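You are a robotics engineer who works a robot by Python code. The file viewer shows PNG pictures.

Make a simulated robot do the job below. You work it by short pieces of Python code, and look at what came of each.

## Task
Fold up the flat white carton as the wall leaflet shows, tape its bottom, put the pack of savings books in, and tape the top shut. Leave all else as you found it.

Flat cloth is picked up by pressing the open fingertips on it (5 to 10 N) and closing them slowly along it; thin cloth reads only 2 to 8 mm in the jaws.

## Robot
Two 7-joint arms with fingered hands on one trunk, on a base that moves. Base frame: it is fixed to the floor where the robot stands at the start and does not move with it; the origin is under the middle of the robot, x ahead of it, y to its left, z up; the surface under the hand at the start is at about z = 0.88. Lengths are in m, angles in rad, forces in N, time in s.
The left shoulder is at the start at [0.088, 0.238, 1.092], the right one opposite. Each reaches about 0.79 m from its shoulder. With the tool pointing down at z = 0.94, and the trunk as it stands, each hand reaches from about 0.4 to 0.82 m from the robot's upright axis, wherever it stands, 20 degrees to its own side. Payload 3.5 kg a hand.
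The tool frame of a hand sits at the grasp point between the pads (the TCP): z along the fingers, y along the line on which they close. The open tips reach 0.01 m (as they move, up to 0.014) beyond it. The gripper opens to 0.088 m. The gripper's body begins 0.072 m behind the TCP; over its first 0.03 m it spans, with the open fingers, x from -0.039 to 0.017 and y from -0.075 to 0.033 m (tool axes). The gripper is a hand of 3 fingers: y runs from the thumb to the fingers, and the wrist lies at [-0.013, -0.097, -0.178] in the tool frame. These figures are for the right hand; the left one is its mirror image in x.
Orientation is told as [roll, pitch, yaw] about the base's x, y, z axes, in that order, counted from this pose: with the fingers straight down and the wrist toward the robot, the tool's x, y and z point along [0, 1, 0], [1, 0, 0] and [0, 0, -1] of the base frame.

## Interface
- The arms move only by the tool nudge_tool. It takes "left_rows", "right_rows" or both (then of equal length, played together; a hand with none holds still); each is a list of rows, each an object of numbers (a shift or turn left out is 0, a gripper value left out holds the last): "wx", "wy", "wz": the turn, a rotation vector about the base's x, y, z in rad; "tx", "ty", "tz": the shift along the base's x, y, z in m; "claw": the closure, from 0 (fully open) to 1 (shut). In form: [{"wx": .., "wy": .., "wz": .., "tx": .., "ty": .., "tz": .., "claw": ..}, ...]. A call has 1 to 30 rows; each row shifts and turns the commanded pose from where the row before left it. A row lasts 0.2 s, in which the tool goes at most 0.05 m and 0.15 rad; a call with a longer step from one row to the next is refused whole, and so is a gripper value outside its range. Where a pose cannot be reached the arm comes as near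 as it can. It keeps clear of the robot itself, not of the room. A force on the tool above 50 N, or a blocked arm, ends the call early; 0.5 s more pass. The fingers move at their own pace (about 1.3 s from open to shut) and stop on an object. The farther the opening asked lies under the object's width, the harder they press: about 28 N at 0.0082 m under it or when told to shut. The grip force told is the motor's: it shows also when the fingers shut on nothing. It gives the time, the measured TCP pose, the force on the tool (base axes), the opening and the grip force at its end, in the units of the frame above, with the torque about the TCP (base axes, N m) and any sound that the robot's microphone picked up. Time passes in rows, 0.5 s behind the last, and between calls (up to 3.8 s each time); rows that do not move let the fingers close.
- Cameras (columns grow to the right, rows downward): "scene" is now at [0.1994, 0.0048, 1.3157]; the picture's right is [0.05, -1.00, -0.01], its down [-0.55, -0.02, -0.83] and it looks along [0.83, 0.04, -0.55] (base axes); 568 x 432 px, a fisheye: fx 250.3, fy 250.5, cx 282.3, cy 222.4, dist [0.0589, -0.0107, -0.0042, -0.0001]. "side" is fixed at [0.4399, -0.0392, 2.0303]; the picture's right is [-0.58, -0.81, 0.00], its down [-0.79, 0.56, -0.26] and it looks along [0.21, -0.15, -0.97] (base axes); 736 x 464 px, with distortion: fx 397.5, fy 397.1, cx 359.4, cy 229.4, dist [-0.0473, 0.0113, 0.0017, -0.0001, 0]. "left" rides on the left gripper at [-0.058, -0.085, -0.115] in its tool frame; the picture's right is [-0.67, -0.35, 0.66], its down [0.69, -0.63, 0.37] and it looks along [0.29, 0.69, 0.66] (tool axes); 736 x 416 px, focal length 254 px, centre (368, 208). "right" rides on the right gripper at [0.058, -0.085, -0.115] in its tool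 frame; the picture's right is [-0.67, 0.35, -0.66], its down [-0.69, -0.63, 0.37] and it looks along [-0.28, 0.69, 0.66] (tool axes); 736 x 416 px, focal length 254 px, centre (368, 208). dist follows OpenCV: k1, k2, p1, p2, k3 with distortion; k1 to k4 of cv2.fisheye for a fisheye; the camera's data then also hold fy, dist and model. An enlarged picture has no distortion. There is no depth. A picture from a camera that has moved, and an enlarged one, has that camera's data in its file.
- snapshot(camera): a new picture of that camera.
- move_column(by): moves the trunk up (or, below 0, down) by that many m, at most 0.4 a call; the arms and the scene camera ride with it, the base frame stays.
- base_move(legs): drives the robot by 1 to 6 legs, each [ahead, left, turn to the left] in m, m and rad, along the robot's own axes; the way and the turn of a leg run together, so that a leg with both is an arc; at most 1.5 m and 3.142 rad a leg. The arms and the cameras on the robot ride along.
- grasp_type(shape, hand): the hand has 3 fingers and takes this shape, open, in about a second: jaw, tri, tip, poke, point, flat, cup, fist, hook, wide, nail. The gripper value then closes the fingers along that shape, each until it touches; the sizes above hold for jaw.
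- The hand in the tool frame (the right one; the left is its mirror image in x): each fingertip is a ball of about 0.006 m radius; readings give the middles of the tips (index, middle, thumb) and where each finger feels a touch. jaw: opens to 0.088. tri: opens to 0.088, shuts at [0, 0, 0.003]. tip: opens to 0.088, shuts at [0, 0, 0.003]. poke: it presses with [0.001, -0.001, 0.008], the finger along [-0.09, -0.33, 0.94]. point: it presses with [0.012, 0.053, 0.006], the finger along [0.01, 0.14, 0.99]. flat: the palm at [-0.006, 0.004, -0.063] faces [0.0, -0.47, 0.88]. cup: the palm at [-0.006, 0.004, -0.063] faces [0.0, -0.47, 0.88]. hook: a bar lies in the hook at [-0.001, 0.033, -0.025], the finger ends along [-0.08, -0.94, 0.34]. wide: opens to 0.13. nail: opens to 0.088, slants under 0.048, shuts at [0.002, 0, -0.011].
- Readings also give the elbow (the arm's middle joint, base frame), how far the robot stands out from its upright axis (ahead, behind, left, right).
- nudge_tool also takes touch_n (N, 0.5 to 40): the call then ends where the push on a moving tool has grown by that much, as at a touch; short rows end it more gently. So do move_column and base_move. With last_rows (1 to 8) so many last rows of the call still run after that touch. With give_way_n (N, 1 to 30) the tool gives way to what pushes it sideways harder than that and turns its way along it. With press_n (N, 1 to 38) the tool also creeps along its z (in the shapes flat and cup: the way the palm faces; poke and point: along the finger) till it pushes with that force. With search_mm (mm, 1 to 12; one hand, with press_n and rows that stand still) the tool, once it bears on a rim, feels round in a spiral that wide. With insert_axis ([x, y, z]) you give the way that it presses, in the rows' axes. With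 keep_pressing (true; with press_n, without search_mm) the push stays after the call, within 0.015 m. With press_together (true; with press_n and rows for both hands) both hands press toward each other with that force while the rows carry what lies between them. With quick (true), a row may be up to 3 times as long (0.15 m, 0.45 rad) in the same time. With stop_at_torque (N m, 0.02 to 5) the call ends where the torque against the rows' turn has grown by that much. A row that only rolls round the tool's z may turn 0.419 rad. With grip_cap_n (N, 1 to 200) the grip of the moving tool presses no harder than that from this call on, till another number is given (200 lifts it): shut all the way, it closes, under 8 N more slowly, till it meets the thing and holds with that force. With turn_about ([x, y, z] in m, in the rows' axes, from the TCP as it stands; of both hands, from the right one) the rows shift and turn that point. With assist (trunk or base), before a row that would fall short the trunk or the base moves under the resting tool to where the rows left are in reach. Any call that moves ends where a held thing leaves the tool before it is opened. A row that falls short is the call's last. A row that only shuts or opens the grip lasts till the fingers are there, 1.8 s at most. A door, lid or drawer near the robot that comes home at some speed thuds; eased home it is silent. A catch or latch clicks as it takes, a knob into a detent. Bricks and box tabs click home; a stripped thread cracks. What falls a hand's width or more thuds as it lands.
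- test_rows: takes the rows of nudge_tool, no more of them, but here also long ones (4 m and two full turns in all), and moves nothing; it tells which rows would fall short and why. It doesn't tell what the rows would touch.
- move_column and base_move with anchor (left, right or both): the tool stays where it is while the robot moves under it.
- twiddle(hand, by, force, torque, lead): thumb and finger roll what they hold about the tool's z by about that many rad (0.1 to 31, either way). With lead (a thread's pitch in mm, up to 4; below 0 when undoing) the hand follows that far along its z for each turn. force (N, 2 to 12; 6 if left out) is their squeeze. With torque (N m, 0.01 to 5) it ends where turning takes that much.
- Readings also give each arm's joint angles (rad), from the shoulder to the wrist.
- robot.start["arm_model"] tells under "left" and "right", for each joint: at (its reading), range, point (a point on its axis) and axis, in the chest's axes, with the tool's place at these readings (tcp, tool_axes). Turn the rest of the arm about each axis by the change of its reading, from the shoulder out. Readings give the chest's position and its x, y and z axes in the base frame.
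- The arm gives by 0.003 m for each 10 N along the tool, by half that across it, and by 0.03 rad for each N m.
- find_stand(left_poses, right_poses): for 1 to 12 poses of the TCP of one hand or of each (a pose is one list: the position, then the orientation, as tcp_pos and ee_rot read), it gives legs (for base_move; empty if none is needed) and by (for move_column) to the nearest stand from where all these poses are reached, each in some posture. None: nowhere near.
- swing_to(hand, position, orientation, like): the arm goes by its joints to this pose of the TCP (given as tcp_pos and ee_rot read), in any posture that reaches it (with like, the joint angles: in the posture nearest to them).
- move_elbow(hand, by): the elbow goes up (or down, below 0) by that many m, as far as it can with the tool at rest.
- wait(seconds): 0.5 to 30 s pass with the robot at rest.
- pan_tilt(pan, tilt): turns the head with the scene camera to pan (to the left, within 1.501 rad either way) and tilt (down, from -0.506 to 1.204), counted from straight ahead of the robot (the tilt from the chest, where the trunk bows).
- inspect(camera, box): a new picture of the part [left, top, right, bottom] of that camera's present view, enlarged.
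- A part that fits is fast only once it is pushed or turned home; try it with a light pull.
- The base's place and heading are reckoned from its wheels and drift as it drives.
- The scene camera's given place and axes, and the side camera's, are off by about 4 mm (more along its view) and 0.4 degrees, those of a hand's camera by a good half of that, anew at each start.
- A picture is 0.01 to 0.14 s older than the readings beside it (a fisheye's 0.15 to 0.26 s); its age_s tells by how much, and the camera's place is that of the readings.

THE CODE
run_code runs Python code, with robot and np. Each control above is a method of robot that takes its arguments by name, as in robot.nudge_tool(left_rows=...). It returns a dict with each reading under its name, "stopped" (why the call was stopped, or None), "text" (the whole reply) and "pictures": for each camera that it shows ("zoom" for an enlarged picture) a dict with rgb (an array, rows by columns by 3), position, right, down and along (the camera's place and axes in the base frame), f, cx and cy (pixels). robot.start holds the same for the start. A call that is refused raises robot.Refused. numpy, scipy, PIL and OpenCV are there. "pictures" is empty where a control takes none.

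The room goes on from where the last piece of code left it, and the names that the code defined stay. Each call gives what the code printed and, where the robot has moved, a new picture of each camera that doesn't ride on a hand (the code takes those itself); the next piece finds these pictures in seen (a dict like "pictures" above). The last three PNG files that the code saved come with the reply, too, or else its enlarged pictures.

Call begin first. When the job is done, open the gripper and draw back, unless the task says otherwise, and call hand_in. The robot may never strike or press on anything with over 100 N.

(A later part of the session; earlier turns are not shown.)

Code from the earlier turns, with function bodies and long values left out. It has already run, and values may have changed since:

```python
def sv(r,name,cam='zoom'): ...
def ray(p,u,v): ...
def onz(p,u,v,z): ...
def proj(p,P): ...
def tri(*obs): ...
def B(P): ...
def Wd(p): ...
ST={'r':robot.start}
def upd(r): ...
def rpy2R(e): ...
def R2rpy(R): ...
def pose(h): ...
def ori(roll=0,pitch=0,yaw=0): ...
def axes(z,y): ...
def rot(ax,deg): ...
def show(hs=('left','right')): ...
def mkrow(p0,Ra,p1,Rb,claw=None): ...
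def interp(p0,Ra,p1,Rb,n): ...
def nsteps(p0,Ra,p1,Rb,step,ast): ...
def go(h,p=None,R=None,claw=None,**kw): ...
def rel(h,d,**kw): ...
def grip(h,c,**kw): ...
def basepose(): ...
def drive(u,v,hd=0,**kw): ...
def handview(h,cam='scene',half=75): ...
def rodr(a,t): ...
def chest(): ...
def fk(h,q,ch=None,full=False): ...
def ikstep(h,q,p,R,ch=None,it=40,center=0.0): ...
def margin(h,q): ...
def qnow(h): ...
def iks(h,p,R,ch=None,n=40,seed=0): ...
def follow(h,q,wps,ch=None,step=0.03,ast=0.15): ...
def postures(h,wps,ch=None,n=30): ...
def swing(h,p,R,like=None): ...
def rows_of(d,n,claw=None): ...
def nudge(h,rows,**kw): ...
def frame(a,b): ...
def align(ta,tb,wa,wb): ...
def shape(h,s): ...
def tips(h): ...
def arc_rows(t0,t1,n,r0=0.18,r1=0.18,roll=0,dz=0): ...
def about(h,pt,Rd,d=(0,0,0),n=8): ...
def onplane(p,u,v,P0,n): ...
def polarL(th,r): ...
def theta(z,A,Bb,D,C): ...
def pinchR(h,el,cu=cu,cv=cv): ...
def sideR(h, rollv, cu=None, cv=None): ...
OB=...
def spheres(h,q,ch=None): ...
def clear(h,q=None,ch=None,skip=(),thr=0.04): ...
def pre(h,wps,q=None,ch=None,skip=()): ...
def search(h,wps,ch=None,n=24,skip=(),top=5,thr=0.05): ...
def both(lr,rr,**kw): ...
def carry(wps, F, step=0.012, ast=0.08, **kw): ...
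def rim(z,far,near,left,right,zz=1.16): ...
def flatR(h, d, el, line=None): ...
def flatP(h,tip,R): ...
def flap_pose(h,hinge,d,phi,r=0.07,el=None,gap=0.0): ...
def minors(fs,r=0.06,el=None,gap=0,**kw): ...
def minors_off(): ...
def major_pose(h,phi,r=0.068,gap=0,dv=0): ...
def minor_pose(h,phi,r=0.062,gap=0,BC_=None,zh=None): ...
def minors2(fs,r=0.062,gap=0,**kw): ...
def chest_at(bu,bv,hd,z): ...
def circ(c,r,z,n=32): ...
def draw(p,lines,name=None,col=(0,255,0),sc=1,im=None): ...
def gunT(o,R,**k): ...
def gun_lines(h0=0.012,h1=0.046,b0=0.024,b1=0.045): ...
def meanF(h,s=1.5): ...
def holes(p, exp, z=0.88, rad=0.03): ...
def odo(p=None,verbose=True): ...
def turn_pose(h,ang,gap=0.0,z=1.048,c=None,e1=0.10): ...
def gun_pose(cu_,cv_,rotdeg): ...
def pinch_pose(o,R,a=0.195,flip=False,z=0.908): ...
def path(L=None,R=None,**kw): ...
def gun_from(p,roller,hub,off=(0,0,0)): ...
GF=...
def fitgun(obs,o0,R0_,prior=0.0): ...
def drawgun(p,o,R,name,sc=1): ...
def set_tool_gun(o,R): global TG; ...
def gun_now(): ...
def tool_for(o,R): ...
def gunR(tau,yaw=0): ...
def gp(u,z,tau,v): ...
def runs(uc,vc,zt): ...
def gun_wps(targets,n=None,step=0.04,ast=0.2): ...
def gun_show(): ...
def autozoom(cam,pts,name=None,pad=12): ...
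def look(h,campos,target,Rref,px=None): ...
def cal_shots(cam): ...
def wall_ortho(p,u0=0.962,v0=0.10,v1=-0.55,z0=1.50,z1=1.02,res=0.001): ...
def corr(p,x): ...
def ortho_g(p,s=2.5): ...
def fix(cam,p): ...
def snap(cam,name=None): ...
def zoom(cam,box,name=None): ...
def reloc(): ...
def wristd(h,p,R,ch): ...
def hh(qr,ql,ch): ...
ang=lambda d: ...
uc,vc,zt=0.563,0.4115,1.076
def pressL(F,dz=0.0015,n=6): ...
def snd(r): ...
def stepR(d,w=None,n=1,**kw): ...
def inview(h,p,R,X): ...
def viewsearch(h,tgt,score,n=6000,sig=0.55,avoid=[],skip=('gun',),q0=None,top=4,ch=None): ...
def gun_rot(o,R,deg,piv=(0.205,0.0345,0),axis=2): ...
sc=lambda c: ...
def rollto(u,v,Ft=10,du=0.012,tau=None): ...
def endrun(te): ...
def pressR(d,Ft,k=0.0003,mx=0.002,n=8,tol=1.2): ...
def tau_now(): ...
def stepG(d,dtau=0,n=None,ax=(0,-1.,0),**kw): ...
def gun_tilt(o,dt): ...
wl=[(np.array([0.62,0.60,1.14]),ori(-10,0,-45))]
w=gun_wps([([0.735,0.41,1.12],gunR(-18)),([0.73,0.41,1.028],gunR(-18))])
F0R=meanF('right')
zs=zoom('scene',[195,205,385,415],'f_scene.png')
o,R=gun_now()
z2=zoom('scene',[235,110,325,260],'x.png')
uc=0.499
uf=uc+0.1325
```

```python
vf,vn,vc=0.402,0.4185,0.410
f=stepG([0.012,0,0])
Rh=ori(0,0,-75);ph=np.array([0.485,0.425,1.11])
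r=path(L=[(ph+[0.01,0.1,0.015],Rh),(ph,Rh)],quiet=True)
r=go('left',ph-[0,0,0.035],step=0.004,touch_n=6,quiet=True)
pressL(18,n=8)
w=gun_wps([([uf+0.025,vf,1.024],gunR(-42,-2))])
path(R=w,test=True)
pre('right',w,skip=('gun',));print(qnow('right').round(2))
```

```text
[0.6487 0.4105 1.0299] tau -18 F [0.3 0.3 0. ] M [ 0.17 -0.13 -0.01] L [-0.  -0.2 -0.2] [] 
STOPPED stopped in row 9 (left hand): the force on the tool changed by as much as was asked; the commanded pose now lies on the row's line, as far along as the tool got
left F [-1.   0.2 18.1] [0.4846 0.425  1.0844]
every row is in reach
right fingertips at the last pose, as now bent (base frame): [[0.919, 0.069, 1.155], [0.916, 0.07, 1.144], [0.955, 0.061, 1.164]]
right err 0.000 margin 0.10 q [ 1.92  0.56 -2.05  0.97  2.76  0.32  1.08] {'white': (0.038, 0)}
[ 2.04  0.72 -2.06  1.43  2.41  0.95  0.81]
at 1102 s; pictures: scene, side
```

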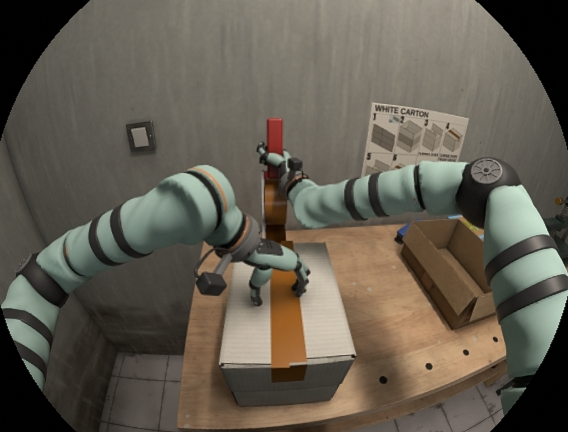

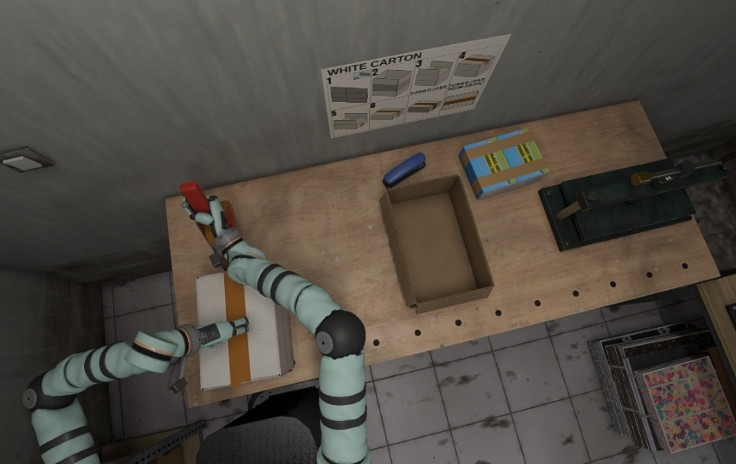

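```python
r=path(R=w,step=0.01,ast=0.05);gun_show();print(qnow('right').round(2))
F0R=meanF('right');print(F0R)
heard=[]
for i in range(22):
    f=stepG([-0.003 if f[0]<1 else -0.002,0,0]);heard+=snd(ST['r'])
    if f[0]>5 or (heard and f[0]>4.3): break
```

```text
right p [0.8518 0.4435 1.1462] rpy [ 87.6  11.3 -29.1] F [-0.1  0.9 -3.7] M [ 0.21 -0.3   0.  ] w 0.0 g 0.1 elb [0.44 0.2  1.25]
  >> left_touch: [-, [0.0064, 0.0318, 0.0101], [-0.0032, -0.0369, 0.0081]] | right_touch: [[0.0041, -0.0109, -0.0416], [-0.0082, -0.0108, -0.0419], [0.0102, -0.0161, -0.0416]] | right joints allow a turn about the tool's z of: [1.047, -1.047] | stops so far: 4, the hardest at 53 N
gun roller [0.657  0.4013 1.0227] tau -42.2 c [ 0.032  0.999 -0.003]
[ 1.92  0.57 -2.04  1.    2.79  0.32  1.03]
[-0.1023  0.1958 -4.1   ]
[0.6551 0.402  1.0235] tau -42 F [ 0.  -0.7  0.2] M [ 0.22 -0.28  0.01] L [ 0.9 -0.3 17.6] [] 
[0.6502 0.3999 1.023 ] tau -42 F [-0.1 -0.2 -0.4] M [ 0.19 -0.29 -0.03] L [ 1.4 -0.3 19.1] [] 
[0.6479 0.4016 1.0232] tau -42 F [ 0.  -0.2 -0. ] M [ 0.17 -0.3   0.  ] L [ 0.6  0.  19. ] [] 
[0.6442 0.4012 1.0235] tau -42 F [ 0.1  0.3 -0.2] M [ 0.18 -0.25  0.02] L [ 0.3 -0.4 18.9] [] 
[0.6411 0.4007 1.0246] tau -42 F [ 0.2 -0.2  0. ] M [ 0.19 -0.27 -0.02] L [-1.1 -0.1 17.9] [] 
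[0.6389 0.4013 1.0232] tau -42 F [0.1 0.1 0.1] M [ 0.21 -0.32 -0.03] L [-0.5 -1.2 18.9] [] 
[0.6362 0.4022 1.0227] tau -42 F [ 0.6 -0.2 -0.1] M [ 0.22 -0.33  0.03] L [ 0.7 -1.4 18.4] [] 
[0.6339 0.4021 1.0242] tau -42 F [ 1.2 -0.6  0.1] M [ 0.14 -0.4   0.11] L [-0.1 -0.3 17.5] [] 
[0.6335 0.4006 1.022 ] tau -42 F [ 1.8 -0.4 -0.1] M [ 0.17 -0.47  0.11] L [ 0.4 -0.1 19.6] [] 
[0.6312 0.4013 1.0229] tau -42 F [ 2.3 -0.4 -0.2] M [ 0.21 -0.55  0.1 ] L [ 0.4 -0.1 17.7] [] 
[0.6287 0.4015 1.0224] tau -42 F [ 2.9 -0.5 -0. ] M [ 0.17 -0.62  0.13] L [-0.7 -0.4 18.1] [] 
[0.6284 0.4017 1.0207] tau -41 F [ 3.2 -0.2  0. ] M [ 0.15 -0.7   0.15] L [-0.  -0.4 18.9] [] 
[0.6259 0.4012 1.0205] tau -41 F [ 3.6 -0.2  0.1] M [ 0.19 -0.68  0.19] L [-1.5 -0.9 18.5] [] 
[0.6233 0.4009 1.0226] tau -41 F [ 3.9 -0.1  0.6] M [ 0.18 -0.79  0.23] L [-1.2 -0.2 18.5] [] 
[0.6229 0.4021 1.0209] tau -41 F [ 4.4 -0.5  0.3] M [ 0.15 -0.84  0.25] L [-0.7  0.9 18.4] [] 
[0.6206 0.4011 1.0212] tau -41 F [ 4.1 -0.9 -0. ] M [ 0.13 -0.9   0.29] L [-1.4 -0.1 18.5] [] 
[0.619  0.401  1.0219] tau -41 F [ 4.9 -0.1  0.6] M [ 0.17 -0.85  0.25] L [-1.9  0.5 20.3] [] 
[0.6174 0.401  1.0218] tau -41 F [ 4.8 -0.3  0.2] M [ 0.03 -0.86  0.29] L [-1.  -0.3 17.8] [] 
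[0.6149 0.4018 1.0227] tau -41 F [ 4.3 -0.3  0.1] M [ 0.14 -0.83  0.3 ] L [-1.4  0.5 18.8] [] 
[0.6126 0.4013 1.0207] tau -41 F [ 4.7 -0.4  0.4] M [ 0.13 -0.88  0.26] L [-2.6  0.5 17.4] [] 
[0.6105 0.3998 1.0207] tau -41 F [ 3.8 -0.7  0. ] M [ 0.17 -0.89  0.27] L [-0.6  0.6 19.4] [] 
[0.6088 0.4004 1.0205] tau -41 F [ 4.7 -0.4  0.4] M [ 0.11 -0.9   0.25] L [-0.2 -0.5 19.8] []
at 1132 s; pictures: scene, side
```

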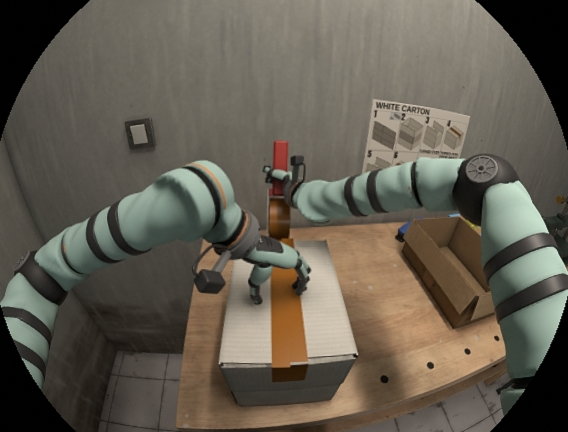

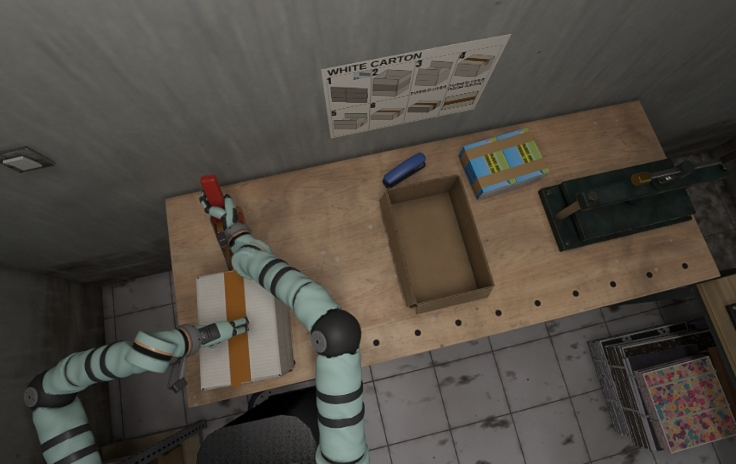

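```python
for i in range(12):
    f=stepG([0,0,0.005])
    if f[0]<2.0: break
```

```text
[0.6091 0.4004 1.0249] tau -41 F [ 4.  -0.3 -0.5] M [ 0.17 -0.88  0.2 ] L [-1.2 -0.5 19.9] [] 
[0.6074 0.4016 1.0319] tau -41 F [ 4.1 -0.3 -0.4] M [ 0.16 -0.88  0.24] L [-0.3  0.3 18.5] [] 
[0.6086 0.4011 1.0355] tau -41 F [ 3.9 -0.1 -0.2] M [ 0.2  -0.9   0.21] L [-0.6  0.4 20.5] [] 
[0.6078 0.4    1.0401] tau -41 F [ 4.1 -0.5 -0.1] M [ 0.16 -0.91  0.24] L [-0.1  0.6 19.3] [] 
[0.6086 0.4015 1.0445] tau -41 F [ 3.6 -0.4 -0.3] M [ 0.13 -0.88  0.27] L [ 0.2  0.1 20.1] [] 
[0.6079 0.4015 1.0505] tau -41 F [ 4.  -0.4 -0.4] M [ 0.19 -0.82  0.17] L [-1.6  0.7 18.3] [] 
[0.6069 0.4026 1.0564] tau -41 F [ 4.2 -0.2 -0.4] M [ 0.18 -0.85  0.24] L [ 0.2  1.  19.9] [] 
[0.6083 0.402  1.0594] tau -41 F [ 3.6 -0.4 -0.1] M [ 0.18 -0.83  0.22] L [ 0.4 -0.1 18.9] [] 
[0.6071 0.4024 1.0658] tau -41 F [ 3.6 -0.4 -0.3] M [ 0.15 -0.84  0.19] L [ 0.5 -1.1 18.7] [] 
[0.6068 0.4016 1.0697] tau -41 F [ 3.4 -0.1 -0.4] M [ 0.2  -0.82  0.2 ] L [-2.1  0.8 17.9] [] 
[0.6077 0.4024 1.0757] tau -41 F [ 3.6 -0.4 -0.3] M [ 0.18 -0.79  0.15] L [-1.2 -0.3 19.6] [] 
[0.6074 0.4016 1.0813] tau -41 F [ 3.4 -0.4 -0.5] M [ 0.16 -0.78  0.2 ] L [-1.3 -0.8 16.5] []
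at 1148 s; pictures: scene, side
```

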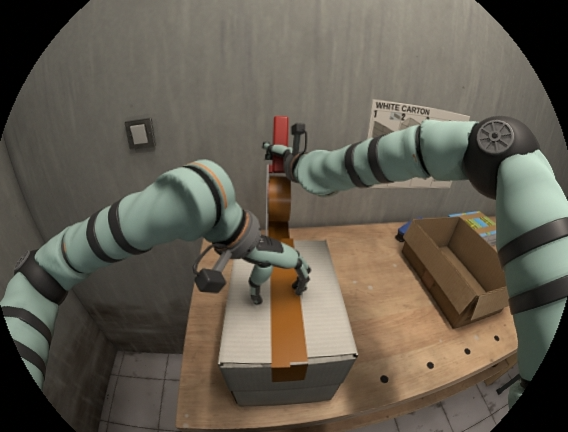

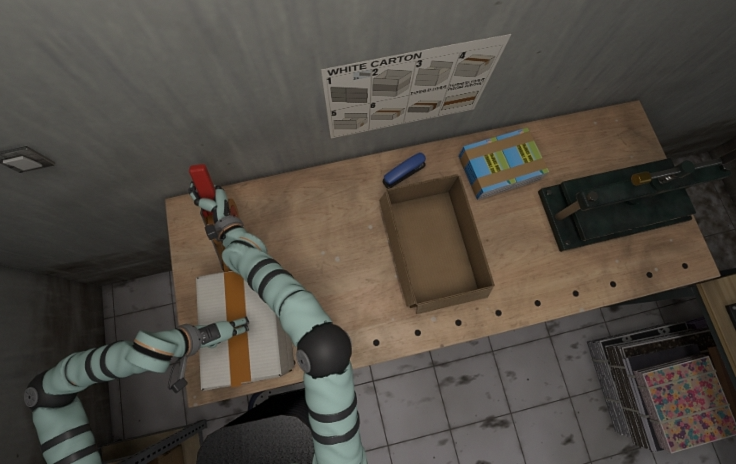

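```python
for i in range(6):
    f=stepG([0.005,0,0])
    if f[0]<0.5: break
print('contact lost at',gun_now()[0])
f=stepG([0.005,0,0.05])
o,R=gun_now();o2,R2=gun_rot(o,R,-7)
zs2=zoom('scene',[235,70,335,250],'x.png');drawgun(zs2,o2,R2,'f_scene.png')
zd=zoom('side',[150,120,270,290],'x.png');drawgun(zd,o2,R2,'f_side.png')
```

```text
[0.6102 0.4017 1.0814] tau -42 F [ 2.1 -0.4 -0.1] M [ 0.17 -0.58  0.15] L [ 0.3 -0.1 19.4] [] 
[0.6158 0.402  1.0843] tau -42 F [ 0.7 -0.2  0.3] M [ 0.18 -0.28  0.04] L [ 0.8  0.1 18.3] [] 
[0.6199 0.4012 1.0835] tau -42 F [ 0.5 -0.3 -0.2] M [ 0.16 -0.24  0.01] L [ 0.3  0.5 19. ] [] 
contact lost at [0.6199 0.4012 1.0835]
[0.6251 0.4034 1.1323] tau -42 F [-0.  -0.2  0. ] M [ 0.18 -0.24 -0.01] L [ 0.2  0.3 19.5] []
at 1155 s; pictures: scene, side, f_scene.png, x.png, f_side.png
```

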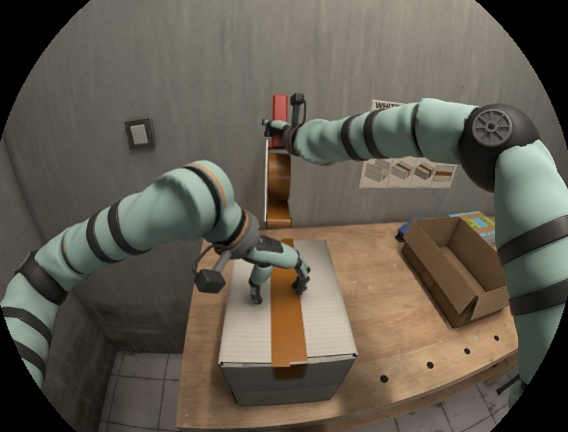

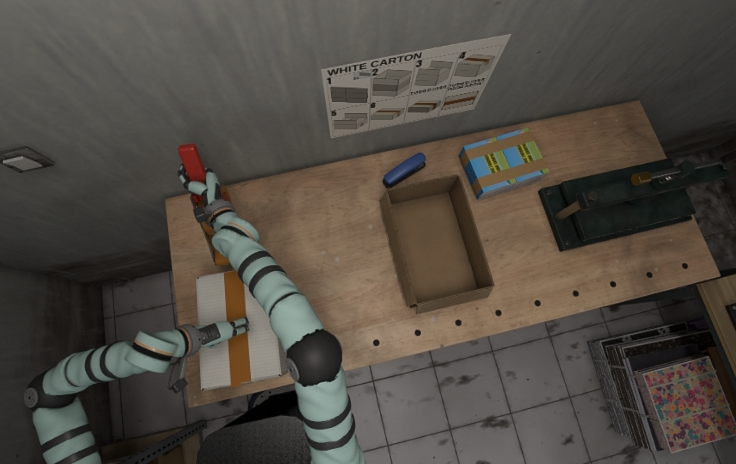

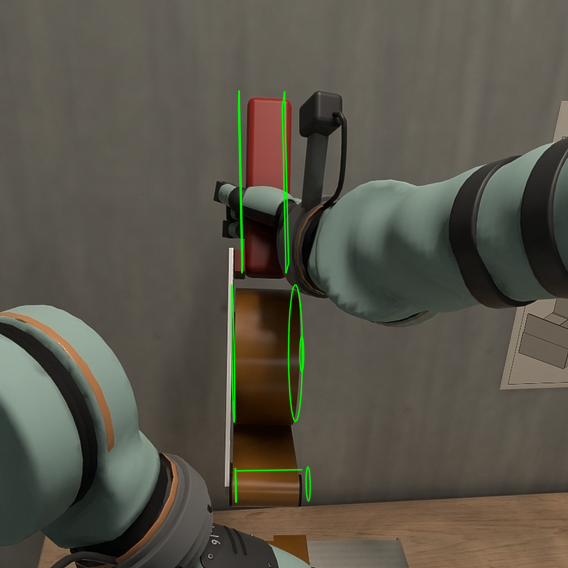

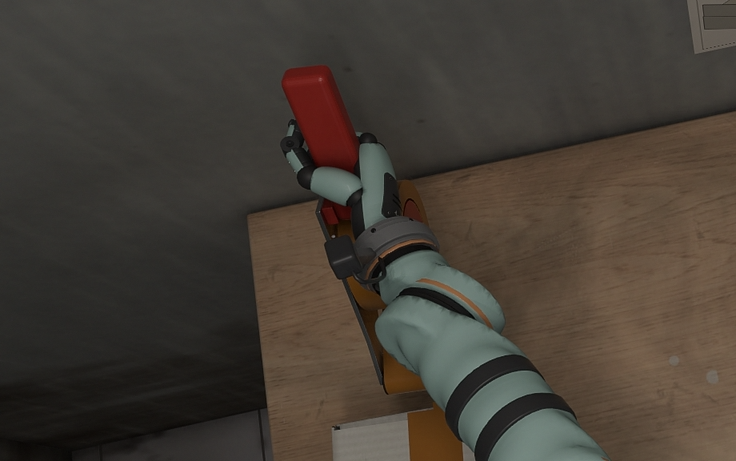

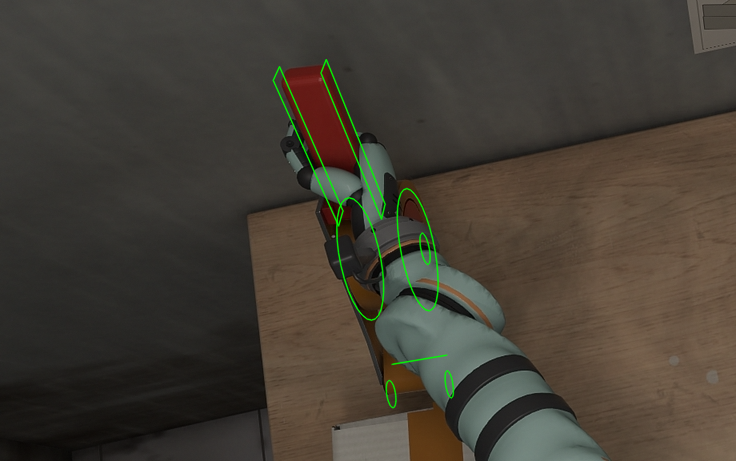

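```python
obs=[(zs2,'roller_top',(302,490)),(zs2,'roller_bot',(231,490)),(zs2,'hend',(269,100)),(zs2,'plate_lead',(231,249)),(zd,'hend',(306,74)),(zd,'roller_bot',(384,382)),(zd,'plate_lead',(317,210))]
o3,R3=fitgun(obs,o2,R2);print(o3,o2,R3.round(3))
set_tool_gun(o3,R3);gun_show()
for t in (-55,-62):
    w=gun_wps([([uf+0.03,vf,1.11],gunR(t,-2)),([uf+0.03,vf,1.025],gunR(t,-2)),([uf+0.005,vf,1.025],gunR(t,-2)),([uf+0.005,vf,1.075],gunR(t,-2))],step=0.05,ast=0.15)
    print(t);path(R=w,test=True,step=0.05,ast=0.15);pre('right',w,skip=('gun',))
```

```text
resid mm [2.3 1.7 0.7 3.  1.4 4.5 1.8]
[0.6502 0.4077 1.1036] [0.642  0.4029 1.1134] [[ 0.532  0.819  0.215]
 [-0.031 -0.235  0.972]
 [ 0.846 -0.524 -0.1  ]]
gun in tool [-0.1796 -0.0975 -0.1082] 
 [[ 0.931 -0.344 -0.12 ]
 [ 0.306  0.916 -0.258]
 [ 0.199  0.204  0.959]]
gun roller [0.6502 0.4077 1.1036] tau -32.2 c [ 0.215  0.972 -0.1  ]
-55
right hand would fall short: row 3 (row 3: the arm is stretched; short by 0.004 m and 0.017 rad; another posture of the arm reaches the last pose; with assist the robot looks for a place from which the rows are in reach)
right fingertips at the last pose, as now bent (base frame): [[0.924, 0.069, 1.172], [0.917, 0.073, 1.163], [0.961, 0.069, 1.168]]
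right err 0.011 margin 0.05 q [ 1.71  0.56 -1.29  0.74  2.09 -0.55  1.85] {}
-62
right hand would fall short: row 4 (row 4: the arm is stretched; short by 0.024 m and 0.122 rad; another posture of the arm reaches the last pose; with assist the robot looks for a place from which the rows are in reach)
right fingertips at the last pose, as now bent (base frame): [[0.933, 0.065, 1.148], [0.925, 0.069, 1.14], [0.969, 0.064, 1.14]]
right err 0.038 margin 0.04 q [ 1.75  0.24 -0.71  0.07  1.98 -0.9   1.54] {'white': (0.02, 11)}
at 1155 s; pictures: scene, side
```

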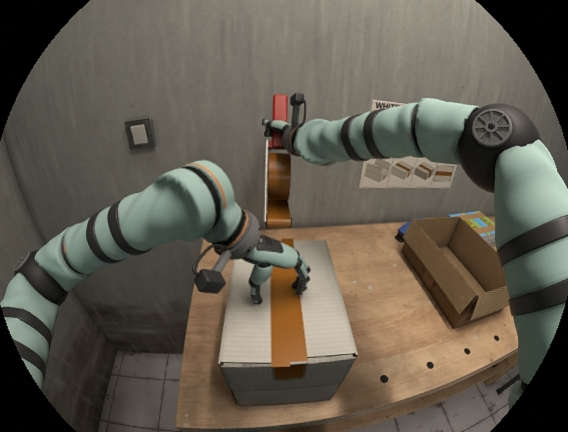

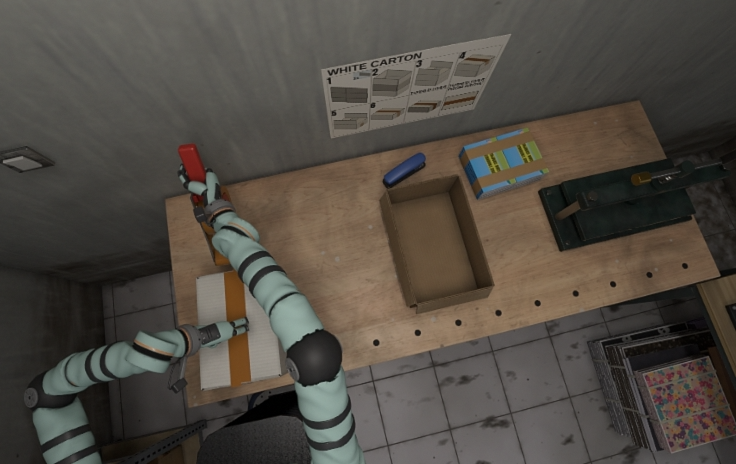

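```python
uv=proj(zs2,Wd(o3+R3@np.array(GF['plate_trail'])))[0];print(uv)
o4,R4=fitgun(obs+[(zs2,'plate_trail',(232,uv[1]),2)],o2,R2);print(o4,R4.round(3))
set_tool_gun(o4,R4);gun_show()
for t in (-52,-58):
    w=gun_wps([([uf+0.025,vf,1.09],gunR(-40,-2)),([uf+0.022,vf,1.03],gunR(t,-2)),([uf+0.005,vf,1.03],gunR(t,-2)),([uf+0.005,vf,1.075],gunR(t,-2))],step=0.05,ast=0.15)
    print(t);path(R=w,test=True,step=0.05,ast=0.15);pre('right',w,skip=('gun',))
```

```text
[241.2108 267.1101]
resid mm [2.2 1.7 1.3 3.3 2.  4.6 1.8 0.9]
[0.653  0.4072 1.1012] [[ 0.525  0.844  0.113]
 [-0.043 -0.106  0.993]
 [ 0.85  -0.526 -0.019]]
gun in tool [-0.1815 -0.0943 -0.1072] 
 [[ 0.935 -0.351 -0.061]
 [ 0.305  0.877 -0.372]
 [ 0.184  0.329  0.926]]
gun roller [0.653  0.4072 1.1012] tau -31.7 c [ 0.113  0.993 -0.019]
-52
every row is in reach
right fingertips at the last pose, as now bent (base frame): [[0.918, 0.07, 1.181], [0.912, 0.073, 1.172], [0.955, 0.067, 1.177]]
right err 0.000 margin 0.14 q [ 1.92  0.6  -1.79  0.85  2.2  -0.36  1.98] {}
-58
every row is in reach
right fingertips at the last pose, as now bent (base frame): [[0.928, 0.066, 1.161], [0.92, 0.07, 1.153], [0.964, 0.063, 1.154]]
right err 0.000 margin 0.14 q [ 1.81  0.52 -1.54  0.67  2.18 -0.59  1.95] {}
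at 1155 s; pictures: scene, side
```

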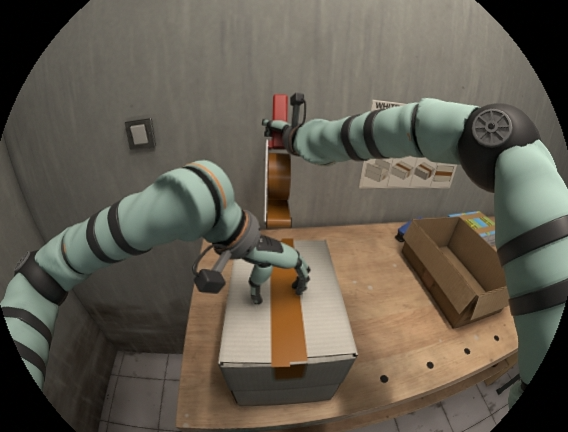

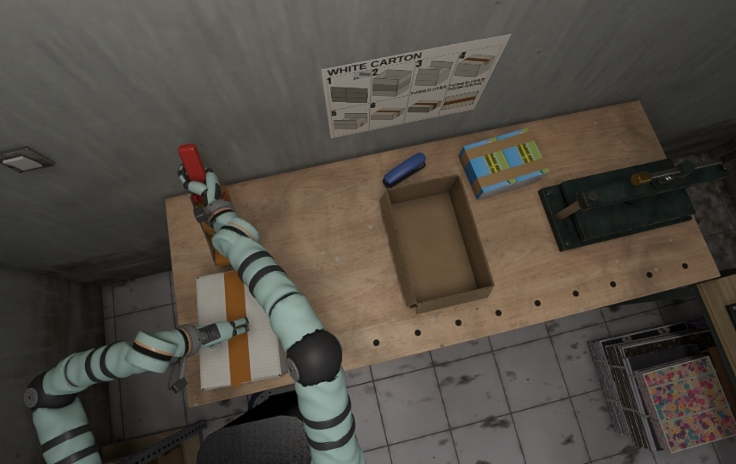

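```python
w=gun_wps([([uf+0.03,vf,1.09],gunR(-40,-4)),([uf+0.028,vf,1.03],gunR(-58,-4))],step=0.02,ast=0.06)
r=path(R=w,step=0.02,ast=0.06);gun_show();print(qnow('right').round(2))
F0R=meanF('right');print(F0R)
heard=[]
for i in range(18):
    f=stepG([-0.003 if f[0]<1 else -0.0015,0,0]);heard+=snd(ST['r'])
    if f[0]>6.2 or (heard and f[0]>5): break
```

```text
right p [0.8807 0.4396 1.1003] rpy [ 77.1  35.6 -31.3] F [ 0.1  0.2 -4.3] M [ 0.19 -0.36  0.03] w 0.0 g 0.0 elb [0.45 0.26 1.18]
  >> left_touch: [[-0.0082, 0.0352, 0.0106], [0.0064, 0.032, 0.0104], [-0.003, -0.0367, 0.0098]] | right_touch: [[0.0044, -0.0106, -0.0405], [-0.0079, -0.0108, -0.0424], [0.0101, -0.0157, -0.0428]] | right joints allow a turn about the tool's z of: [0.0, -0.524] | stops so far: 4, the hardest at 53 N
gun roller [0.6638 0.4018 1.0309] tau -58.0 c [0.071 0.997 0.   ]
[ 1.74  0.32 -1.51  0.26  2.43 -0.65  1.64]
[ 0.1659 -0.0614 -4.22  ]
[0.6602 0.4013 1.0295] tau -58 F [-0.2  0.1  0.1] M [ 0.19 -0.35 -0.01] L [ 3.3  0.5 17.8] [] 
[0.6565 0.4005 1.0307] tau -58 F [-0.2  0.2 -0.4] M [ 0.19 -0.35  0.  ] L [ 1.8 -0.1 17.5] [] 
[0.6507 0.4009 1.0313] tau -58 F [-0.2  0.2  0.1] M [ 0.18 -0.35 -0.04] L [ 1.3 -0.  18.6] [] 
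[0.6484 0.4005 1.0301] tau -58 F [-0.5  0.1  0.1] M [ 0.19 -0.35 -0.03] L [ 1.9 -0.3 17.9] [] 
[0.6437 0.401  1.0308] tau -58 F [-0.3  0.3  0.2] M [ 0.16 -0.33  0.02] L [ 0.7 -0.1 18.1] [] 
[0.6407 0.4014 1.0312] tau -58 F [-0.2 -0.   0.3] M [ 0.14 -0.4   0.03] L [ 1.1  0.1 20. ] [] 
[0.6396 0.4006 1.0298] tau -57 F [3.1 0.1 0.2] M [ 0.15 -0.52  0.13] L [ 0.6  0.2 17.6] [] 
[0.6391 0.4006 1.0292] tau -57 F [ 3.2  0.1 -0. ] M [ 0.16 -0.59  0.14] L [ 0.7  0.5 18.1] [] 
[0.6375 0.3993 1.0286] tau -57 F [4.  0.3 0.2] M [ 0.18 -0.65  0.25] L [ 0.3  1.  18. ] [] 
[0.6362 0.3992 1.0287] tau -57 F [5.3 0.1 0.6] M [ 0.13 -0.71  0.22] L [-0.7 -1.3 19. ] [] 
[0.6354 0.3989 1.0288] tau -57 F [ 6.  -0.   0.9] M [ 0.15 -0.72  0.28] L [ 0.2 -0.2 19.1] [] 
[0.6334 0.3977 1.0289] tau -57 F [ 6.3 -0.3  0.7] M [ 0.12 -0.76  0.28] L [ 0.3  0.2 17. ] []
at 1176 s; pictures: scene, side
```

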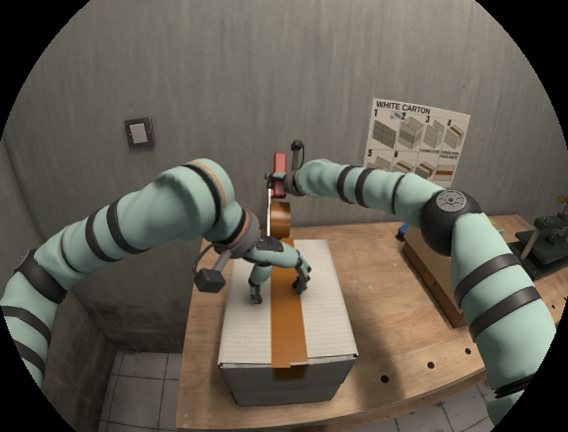

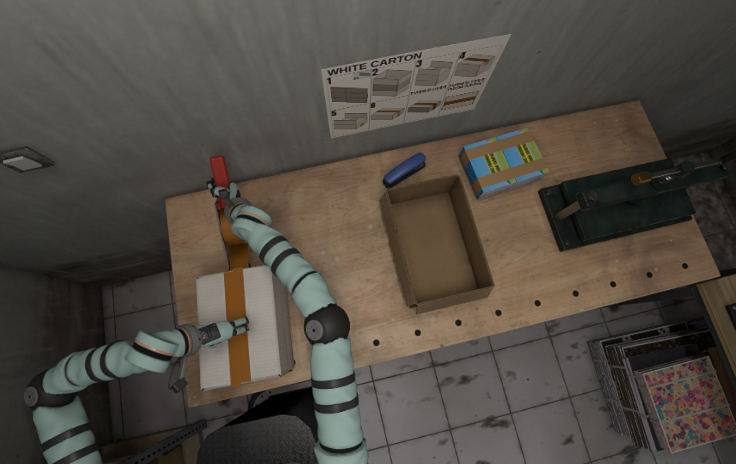

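```python
for i in range(11):
    f=stepG([float(np.clip((f[0]-6)*0.0005,-0.001,0.001)),0.0003,0.005])
    if f[0]<2.5 or f[2]>3: break
zd=zoom('side',[185,215,285,305],'f_side.png')
```

```text
[0.6337 0.4005 1.0326] tau -57 F [ 3.6 -0.2 -0.2] M [ 0.16 -0.77  0.23] L [ 0.3  0.7 18.8] [] 
[0.6329 0.3999 1.0384] tau -57 F [ 4.1 -0.3 -0.1] M [ 0.14 -0.82  0.33] L [-0.1 -1.  18.5] [] 
[0.6309 0.4005 1.0424] tau -57 F [ 4.2  0.1 -0. ] M [ 0.18 -0.79  0.18] L [-1.8 -0.9 18. ] [] 
[0.6291 0.3999 1.0476] tau -57 F [ 4.2  0.1 -0.3] M [ 0.19 -0.81  0.24] L [-0.  -0.8 18.6] ['heard: rip'] 
[0.631  0.4    1.0523] tau -57 F [ 4.8 -0.4 -0.5] M [ 0.15 -0.92  0.28] L [-0.9 -0.  18.4] [] 
[0.6301 0.4005 1.0567] tau -57 F [ 4.9 -0.4 -0.2] M [ 0.19 -0.88  0.29] L [ 0.5 -0.6 18.7] [] 
[0.6301 0.401  1.0627] tau -57 F [ 5.  -0.2  0.2] M [ 0.13 -0.82  0.28] L [ 0.4 -0.1 20. ] [] 
[0.6277 0.4014 1.0681] tau -57 F [ 5.2 -0.3 -0.1] M [ 0.11 -0.85  0.39] L [-0.  -1.5 18.8] ['heard: rip'] 
[0.6278 0.4011 1.0733] tau -57 F [ 4.7 -0.1 -0.4] M [ 0.17 -0.97  0.31] L [-0.4 -0.6 19.7] [] 
[0.6272 0.4019 1.0779] tau -57 F [ 4.9 -0.3 -0.1] M [ 0.2  -0.89  0.27] L [ 0.1 -0.6 20.1] [] 
[0.6267 0.4024 1.0832] tau -57 F [ 4.8  0.  -0.2] M [ 0.14 -0.88  0.25] L [-0.9 -0.  18.3] []
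at 1190 s; pictures: scene, side, f_side.png
```

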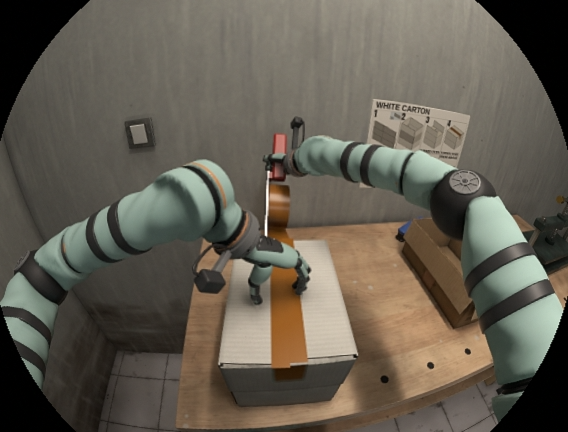

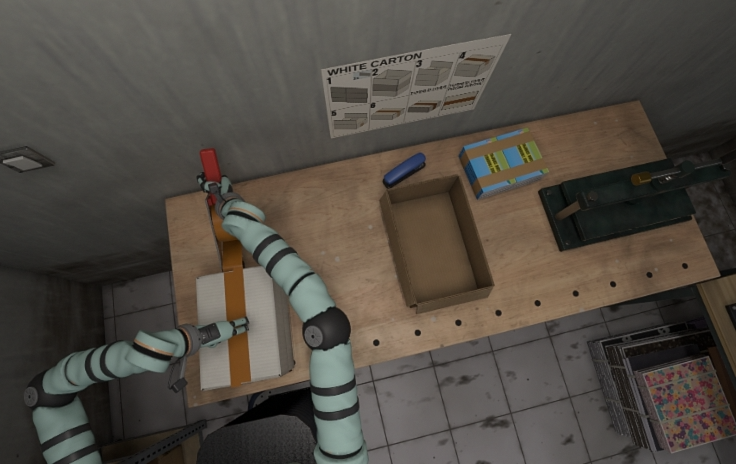

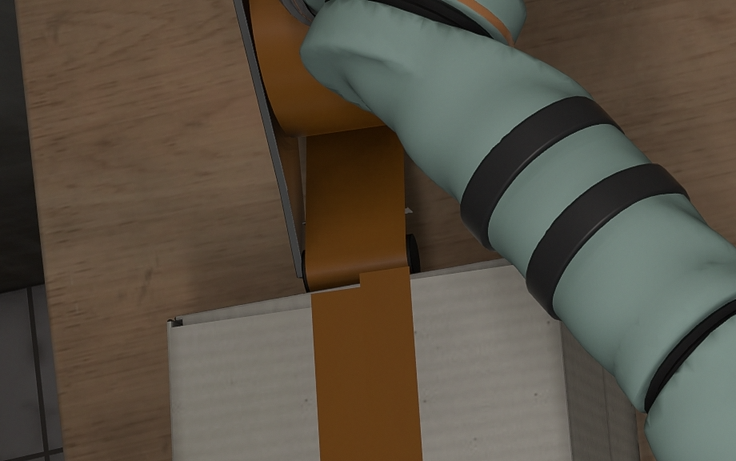

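```python
for i in range(10):
    f=stepG([float(np.clip((f[0]-5.3)*0.0005,-0.0005,0.001)),0,0.003])
    if f[0]<3 or f[2]>1.5: break
```

```text
[0.6273 0.4021 1.0856] tau -57 F [ 4.1 -0.1 -0.4] M [ 0.12 -0.83  0.26] L [ 0.1  0.6 19.3] [] 
[0.6268 0.4032 1.0887] tau -57 F [ 4.1  0.2 -0.3] M [ 0.17 -0.81  0.18] L [-1.2 -0.5 18.4] ['heard: rip'] 
[0.6262 0.4019 1.0909] tau -57 F [ 4.2  0.2 -0.1] M [ 0.17 -0.84  0.23] L [-0.9  0.2 19.5] [] 
[0.6251 0.4018 1.0955] tau -57 F [ 4.1 -0.1 -0.1] M [ 0.15 -0.9   0.25] L [-0.3 -1.  18.9] [] 
[0.6246 0.4021 1.0975] tau -57 F [ 4.8 -0.2 -0.4] M [ 0.14 -0.89  0.24] L [-0.7 -0.1 19.5] [] 
[0.625  0.4033 1.0999] tau -57 F [ 4.3 -0.3 -0.2] M [ 0.19 -0.83  0.21] L [ 0.2  0.4 18. ] [] 
[0.6243 0.4042 1.1036] tau -57 F [ 4.2 -0.  -0.4] M [ 0.17 -0.86  0.23] L [-0.7 -0.6 18.5] [] 
[0.6231 0.4031 1.107 ] tau -57 F [ 4.4 -0.3 -0.5] M [ 0.2  -0.87  0.3 ] L [-1.3 -0.7 19.1] [] 
[0.6199 0.4051 1.114 ] tau -58 F [ 1.8 -0.2 -0.3] M [ 0.14 -0.33  0.01] L [-0.3 -0.  18.2] ['heard: rip']
at 1200 s; pictures: scene, side
```

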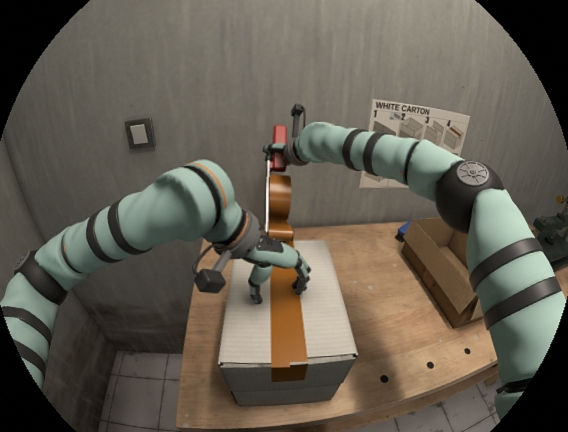

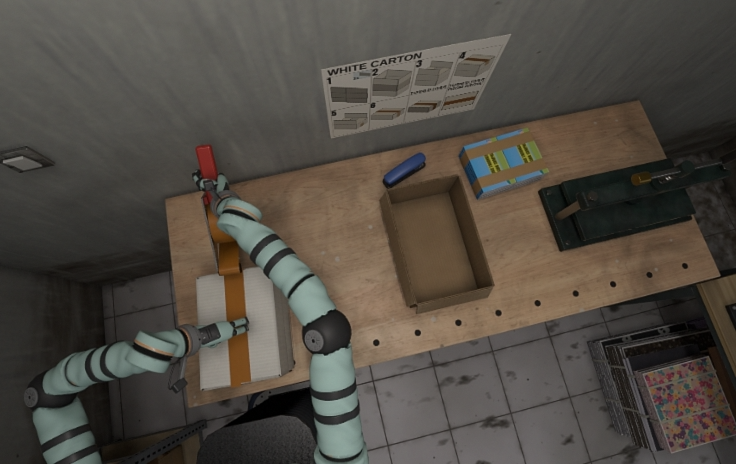

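```python
o,R=gun_now();o2,R2=gun_rot(o,R,-4)
zs2=zoom('scene',[235,100,335,260],'x.png');drawgun(zs2,o2,R2,'f_scene.png')
zd=zoom('side',[160,135,280,295],'x.png');drawgun(zd,o2,R2,'f_side.png');print(o2)
```

```text
[0.6259 0.4046 1.1008]
at 1200 s; pictures: f_scene.png, x.png, f_side.png
```

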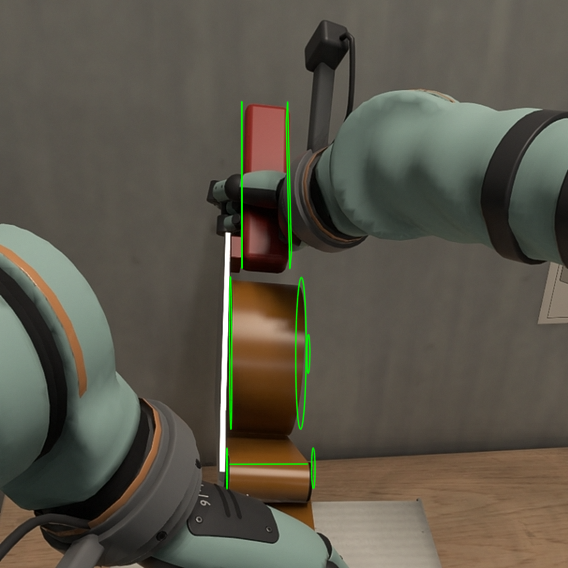

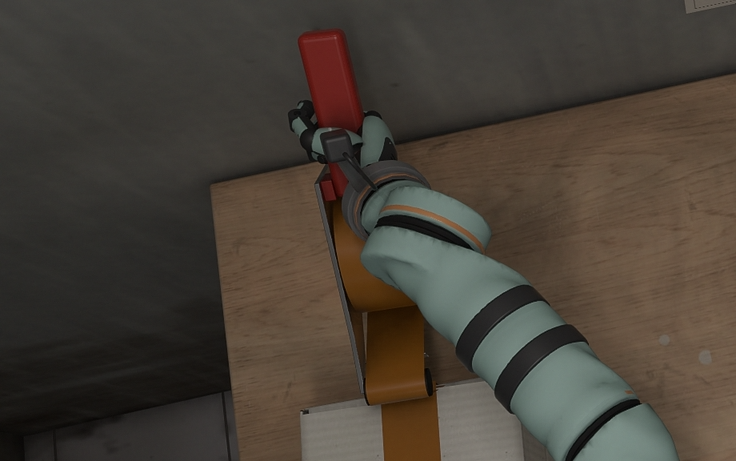

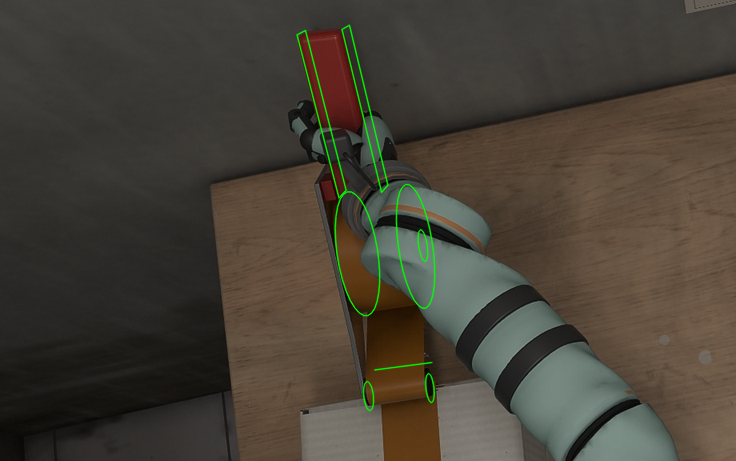

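```python
o2,R2=gun_rot(o,R,-6);set_tool_gun(np.array([0.630,0.407,1.093]),R2);gun_show()
for i in range(5):
    f=stepG([0,-0.001,0],9)
    if np.linalg.norm(f)>5: f=stepG([0,0,0.002])
F1=f.copy()
f=stepG([-0.004,0,0])
for i in range(12):
    f=stepG([0,0,-0.002 if f[2]<1.5 else -0.001])
    if f[2]>8 or abs(f[0])>4: break
print(qnow('right').round(2))
```

```text
gun in tool [-0.1922 -0.0759 -0.0977] 
 [[ 0.966 -0.251 -0.061]
 [ 0.211  0.904 -0.372]
 [ 0.149  0.346  0.926]]
gun roller [0.63  0.407 1.093] tau -51.9 c [ 0.072  0.997 -0.002]
[0.6291 0.4052 1.0904] tau -43 F [0.  0.1 0.3] M [ 0.18 -0.26 -0.03] L [ 1.1  0.  18.3] [] 
[0.6299 0.4037 1.0907] tau -34 F [-0.4  0.4  0.1] M [ 0.15 -0.25 -0.04] L [ 0.5 -0.7 18.3] [] 
[0.6308 0.4024 1.0929] tau -25 F [-0.4  0.1  0.2] M [ 0.2  -0.19  0.01] L [ 1.7  0.1 18.4] [] 
[0.6294 0.4015 1.0912] tau -16 F [-0.1 -0.1  0.1] M [ 0.16 -0.1  -0.04] L [ 1.3 -0.6 18.9] [] 
[0.6313 0.3978 1.091 ] tau -7 F [-0.4  0.4  0.2] M [ 0.19 -0.04  0.03] L [ 0.7 -0.7 18.5] [] 
[0.6271 0.3995 1.0915] tau -7 F [-0.3  0.1  0.2] M [ 0.18 -0.02  0.01] L [-0.3 -0.9 19.6] [] 
[0.6263 0.399  1.0908] tau -7 F [-0.3  0.1  0.3] M [ 0.18 -0.07  0.04] L [ 1.9  0.1 18.6] [] 
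[0.6257 0.3989 1.0878] tau -7 F [-0.4  0.2 -0. ] M [ 0.16 -0.05 -0.03] L [ 0.8  0.4 19.8] [] 
[0.6251 0.4    1.0866] tau -7 F [-0.3  0.   0.4] M [ 0.14 -0.04  0.03] L [ 2.  -0.3 17.6] [] 
[0.6239 0.3994 1.0845] tau -7 F [-0.   0.2  2.2] M [ 0.1   0.08 -0.01] L [ 0.1  0.2 18.9] [] 
[0.6244 0.3984 1.0839] tau -7 F [0.2 0.  3.6] M [0.01 0.1  0.02] L [-0.  -1.2 17.5] [] 
[0.624  0.3992 1.0831] tau -8 F [0.3 0.2 5.4] M [-0.02  0.25  0.  ] L [ 1.3  0.1 18.7] [] 
[0.6239 0.3989 1.0826] tau -8 F [0.8 0.5 7. ] M [-0.1   0.33  0.05] L [ 1.5 -0.4 18.4] [] 
[0.6239 0.3985 1.0836] tau -8 F [0.4 0.5 7.4] M [-0.12  0.45 -0.02] L [ 1.4 -2.1 18.3] [] 
[0.6221 0.3985 1.0823] tau -8 F [0.9 0.7 9.2] M [-0.28  0.5   0.01] L [ 2.4  0.3 18.5] [] 
[ 2.4   0.89 -2.25  1.77  2.59  0.89  0.92]
at 1223 s; pictures: scene, side
```

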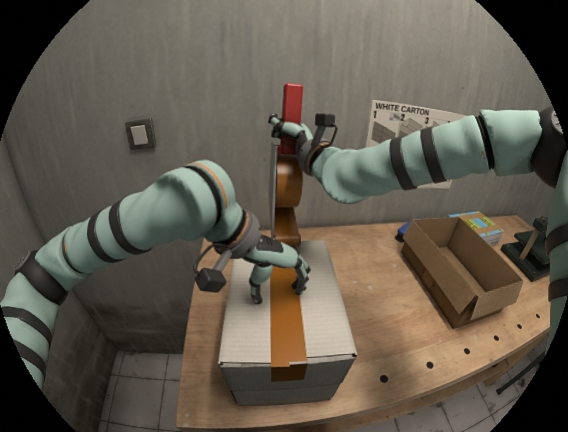

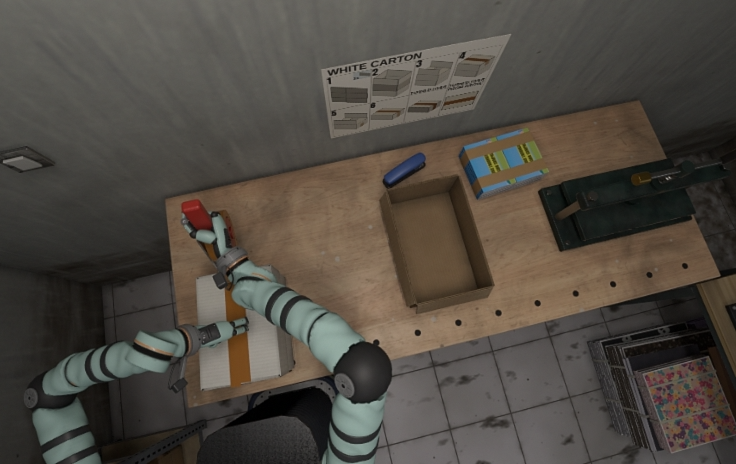

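```python
r=rel('left',[0,0,0.03],step=0.006,quiet=True)
tgt=np.array([0.632,0.40,1.045]);gunbox=([0.55,0.33,1.07],[0.80,0.46,1.40])
sc=lambda c:(c[0]-0.632)/np.linalg.norm(c-tgt) if c[2]<1.25 else None
vs=viewsearch('left',tgt,sc,n=40000,sig=0.6,avoid=[gunbox],q0=np.array([1.5,0.6,-0.6,0.6,2.2,-1.55,0.8]))
Rl=pose('left')[1]
for k in range(3):
    _,qv,pv,Rv,_,_=vs[k];pre('left',[(np.array([0.53,0.58,1.13]),Rl),(pv,Rv)],skip=('gun',))
```

```text
0.482 [ 1.57  0.46 -0.75  0.45  2.25 -2.    1.75] [0.71  0.546 1.03 ] [-33.  57.  21.] cam [0.761 0.581 1.171] [590. 358.]
0.455 [ 1.34  0.4  -0.11  0.55  2.13 -2.2   2.19] [0.701 0.55  1.026] [-76.  79.  -4.] cam [0.774 0.642 1.125] [489. 332.]
0.432 [ 1.42  0.45 -0.71  0.44  2.4  -1.96  1.4 ] [0.683 0.545 0.981] [-59.  55. -12.] cam [0.739 0.603 1.113] [647. 282.]
0.407 [ 1.37  0.53 -0.75  0.77  2.19 -1.44  1.24] [0.725 0.504 1.013] [-60.  35.  -8.] cam [0.726 0.574 1.15 ] [593. 360.]
left err 0.000 margin 0.42 q [ 1.61  0.49 -0.98  0.46  2.44 -1.92  1.71] {}
left err 0.000 margin 0.25 q [ 1.4   0.54 -0.67  0.56  2.54 -1.96  2.05] {}
left err 0.000 margin 0.36 q [ 1.44  0.47 -0.82  0.44  2.49 -1.92  1.38] {}
at 1225 s; pictures: scene, side
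```

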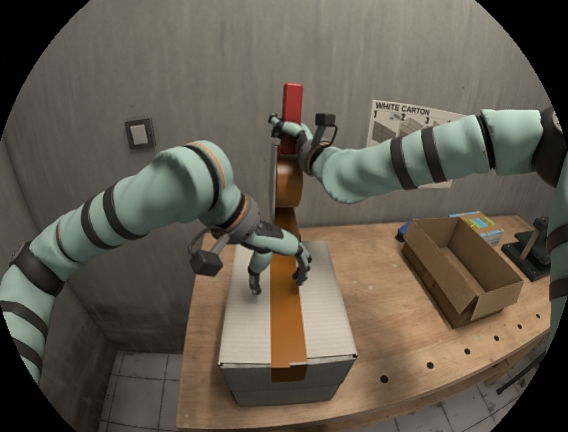

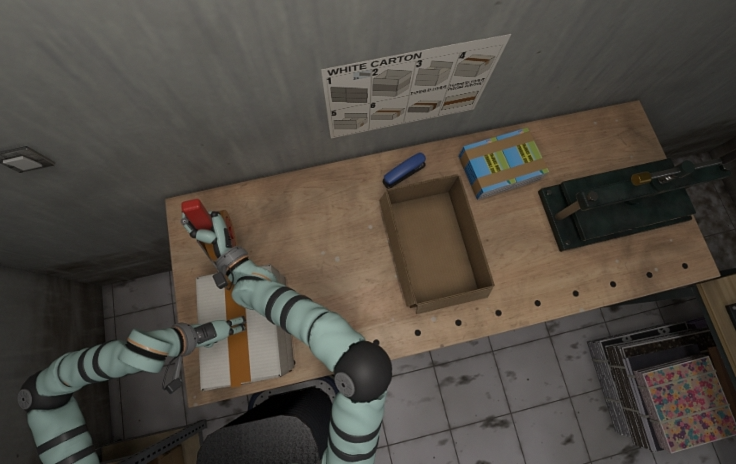

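```python
_,qv,pv,Rv,_,_=vs[0]
r=path(L=[(np.array([0.53,0.58,1.13]),Rl),(np.array([0.66,0.59,1.09]),Rv),(pv,Rv)])
pl=snap('left','s_left.png')
zl=autozoom('left',[[0.632,0.32,1.08],[0.632,0.49,1.08],[0.632,0.32,0.97],[0.632,0.49,0.97],[0.62,0.4,1.12]],'z_left.png')
```

```text
left p [0.7072 0.5455 1.0313] rpy [-33.6  56.8  20.1] F [ 0.3 -0.4  0. ] M [-0.01 -0.04 -0.01] w 0.056 g 0.0 elb [0.45 0.74 1.17]
  >> right_touch: [[0.0042, -0.0106, -0.0408], [-0.0074, -0.0108, -0.0408], [0.0097, -0.0157, -0.0436]] | left joints allow a turn about the tool's z of: [1.571, 0.0] | stops so far: 4, the hardest at 53 N
at 1232 s; pictures: scene, side, s_left.png, z_left.png
```

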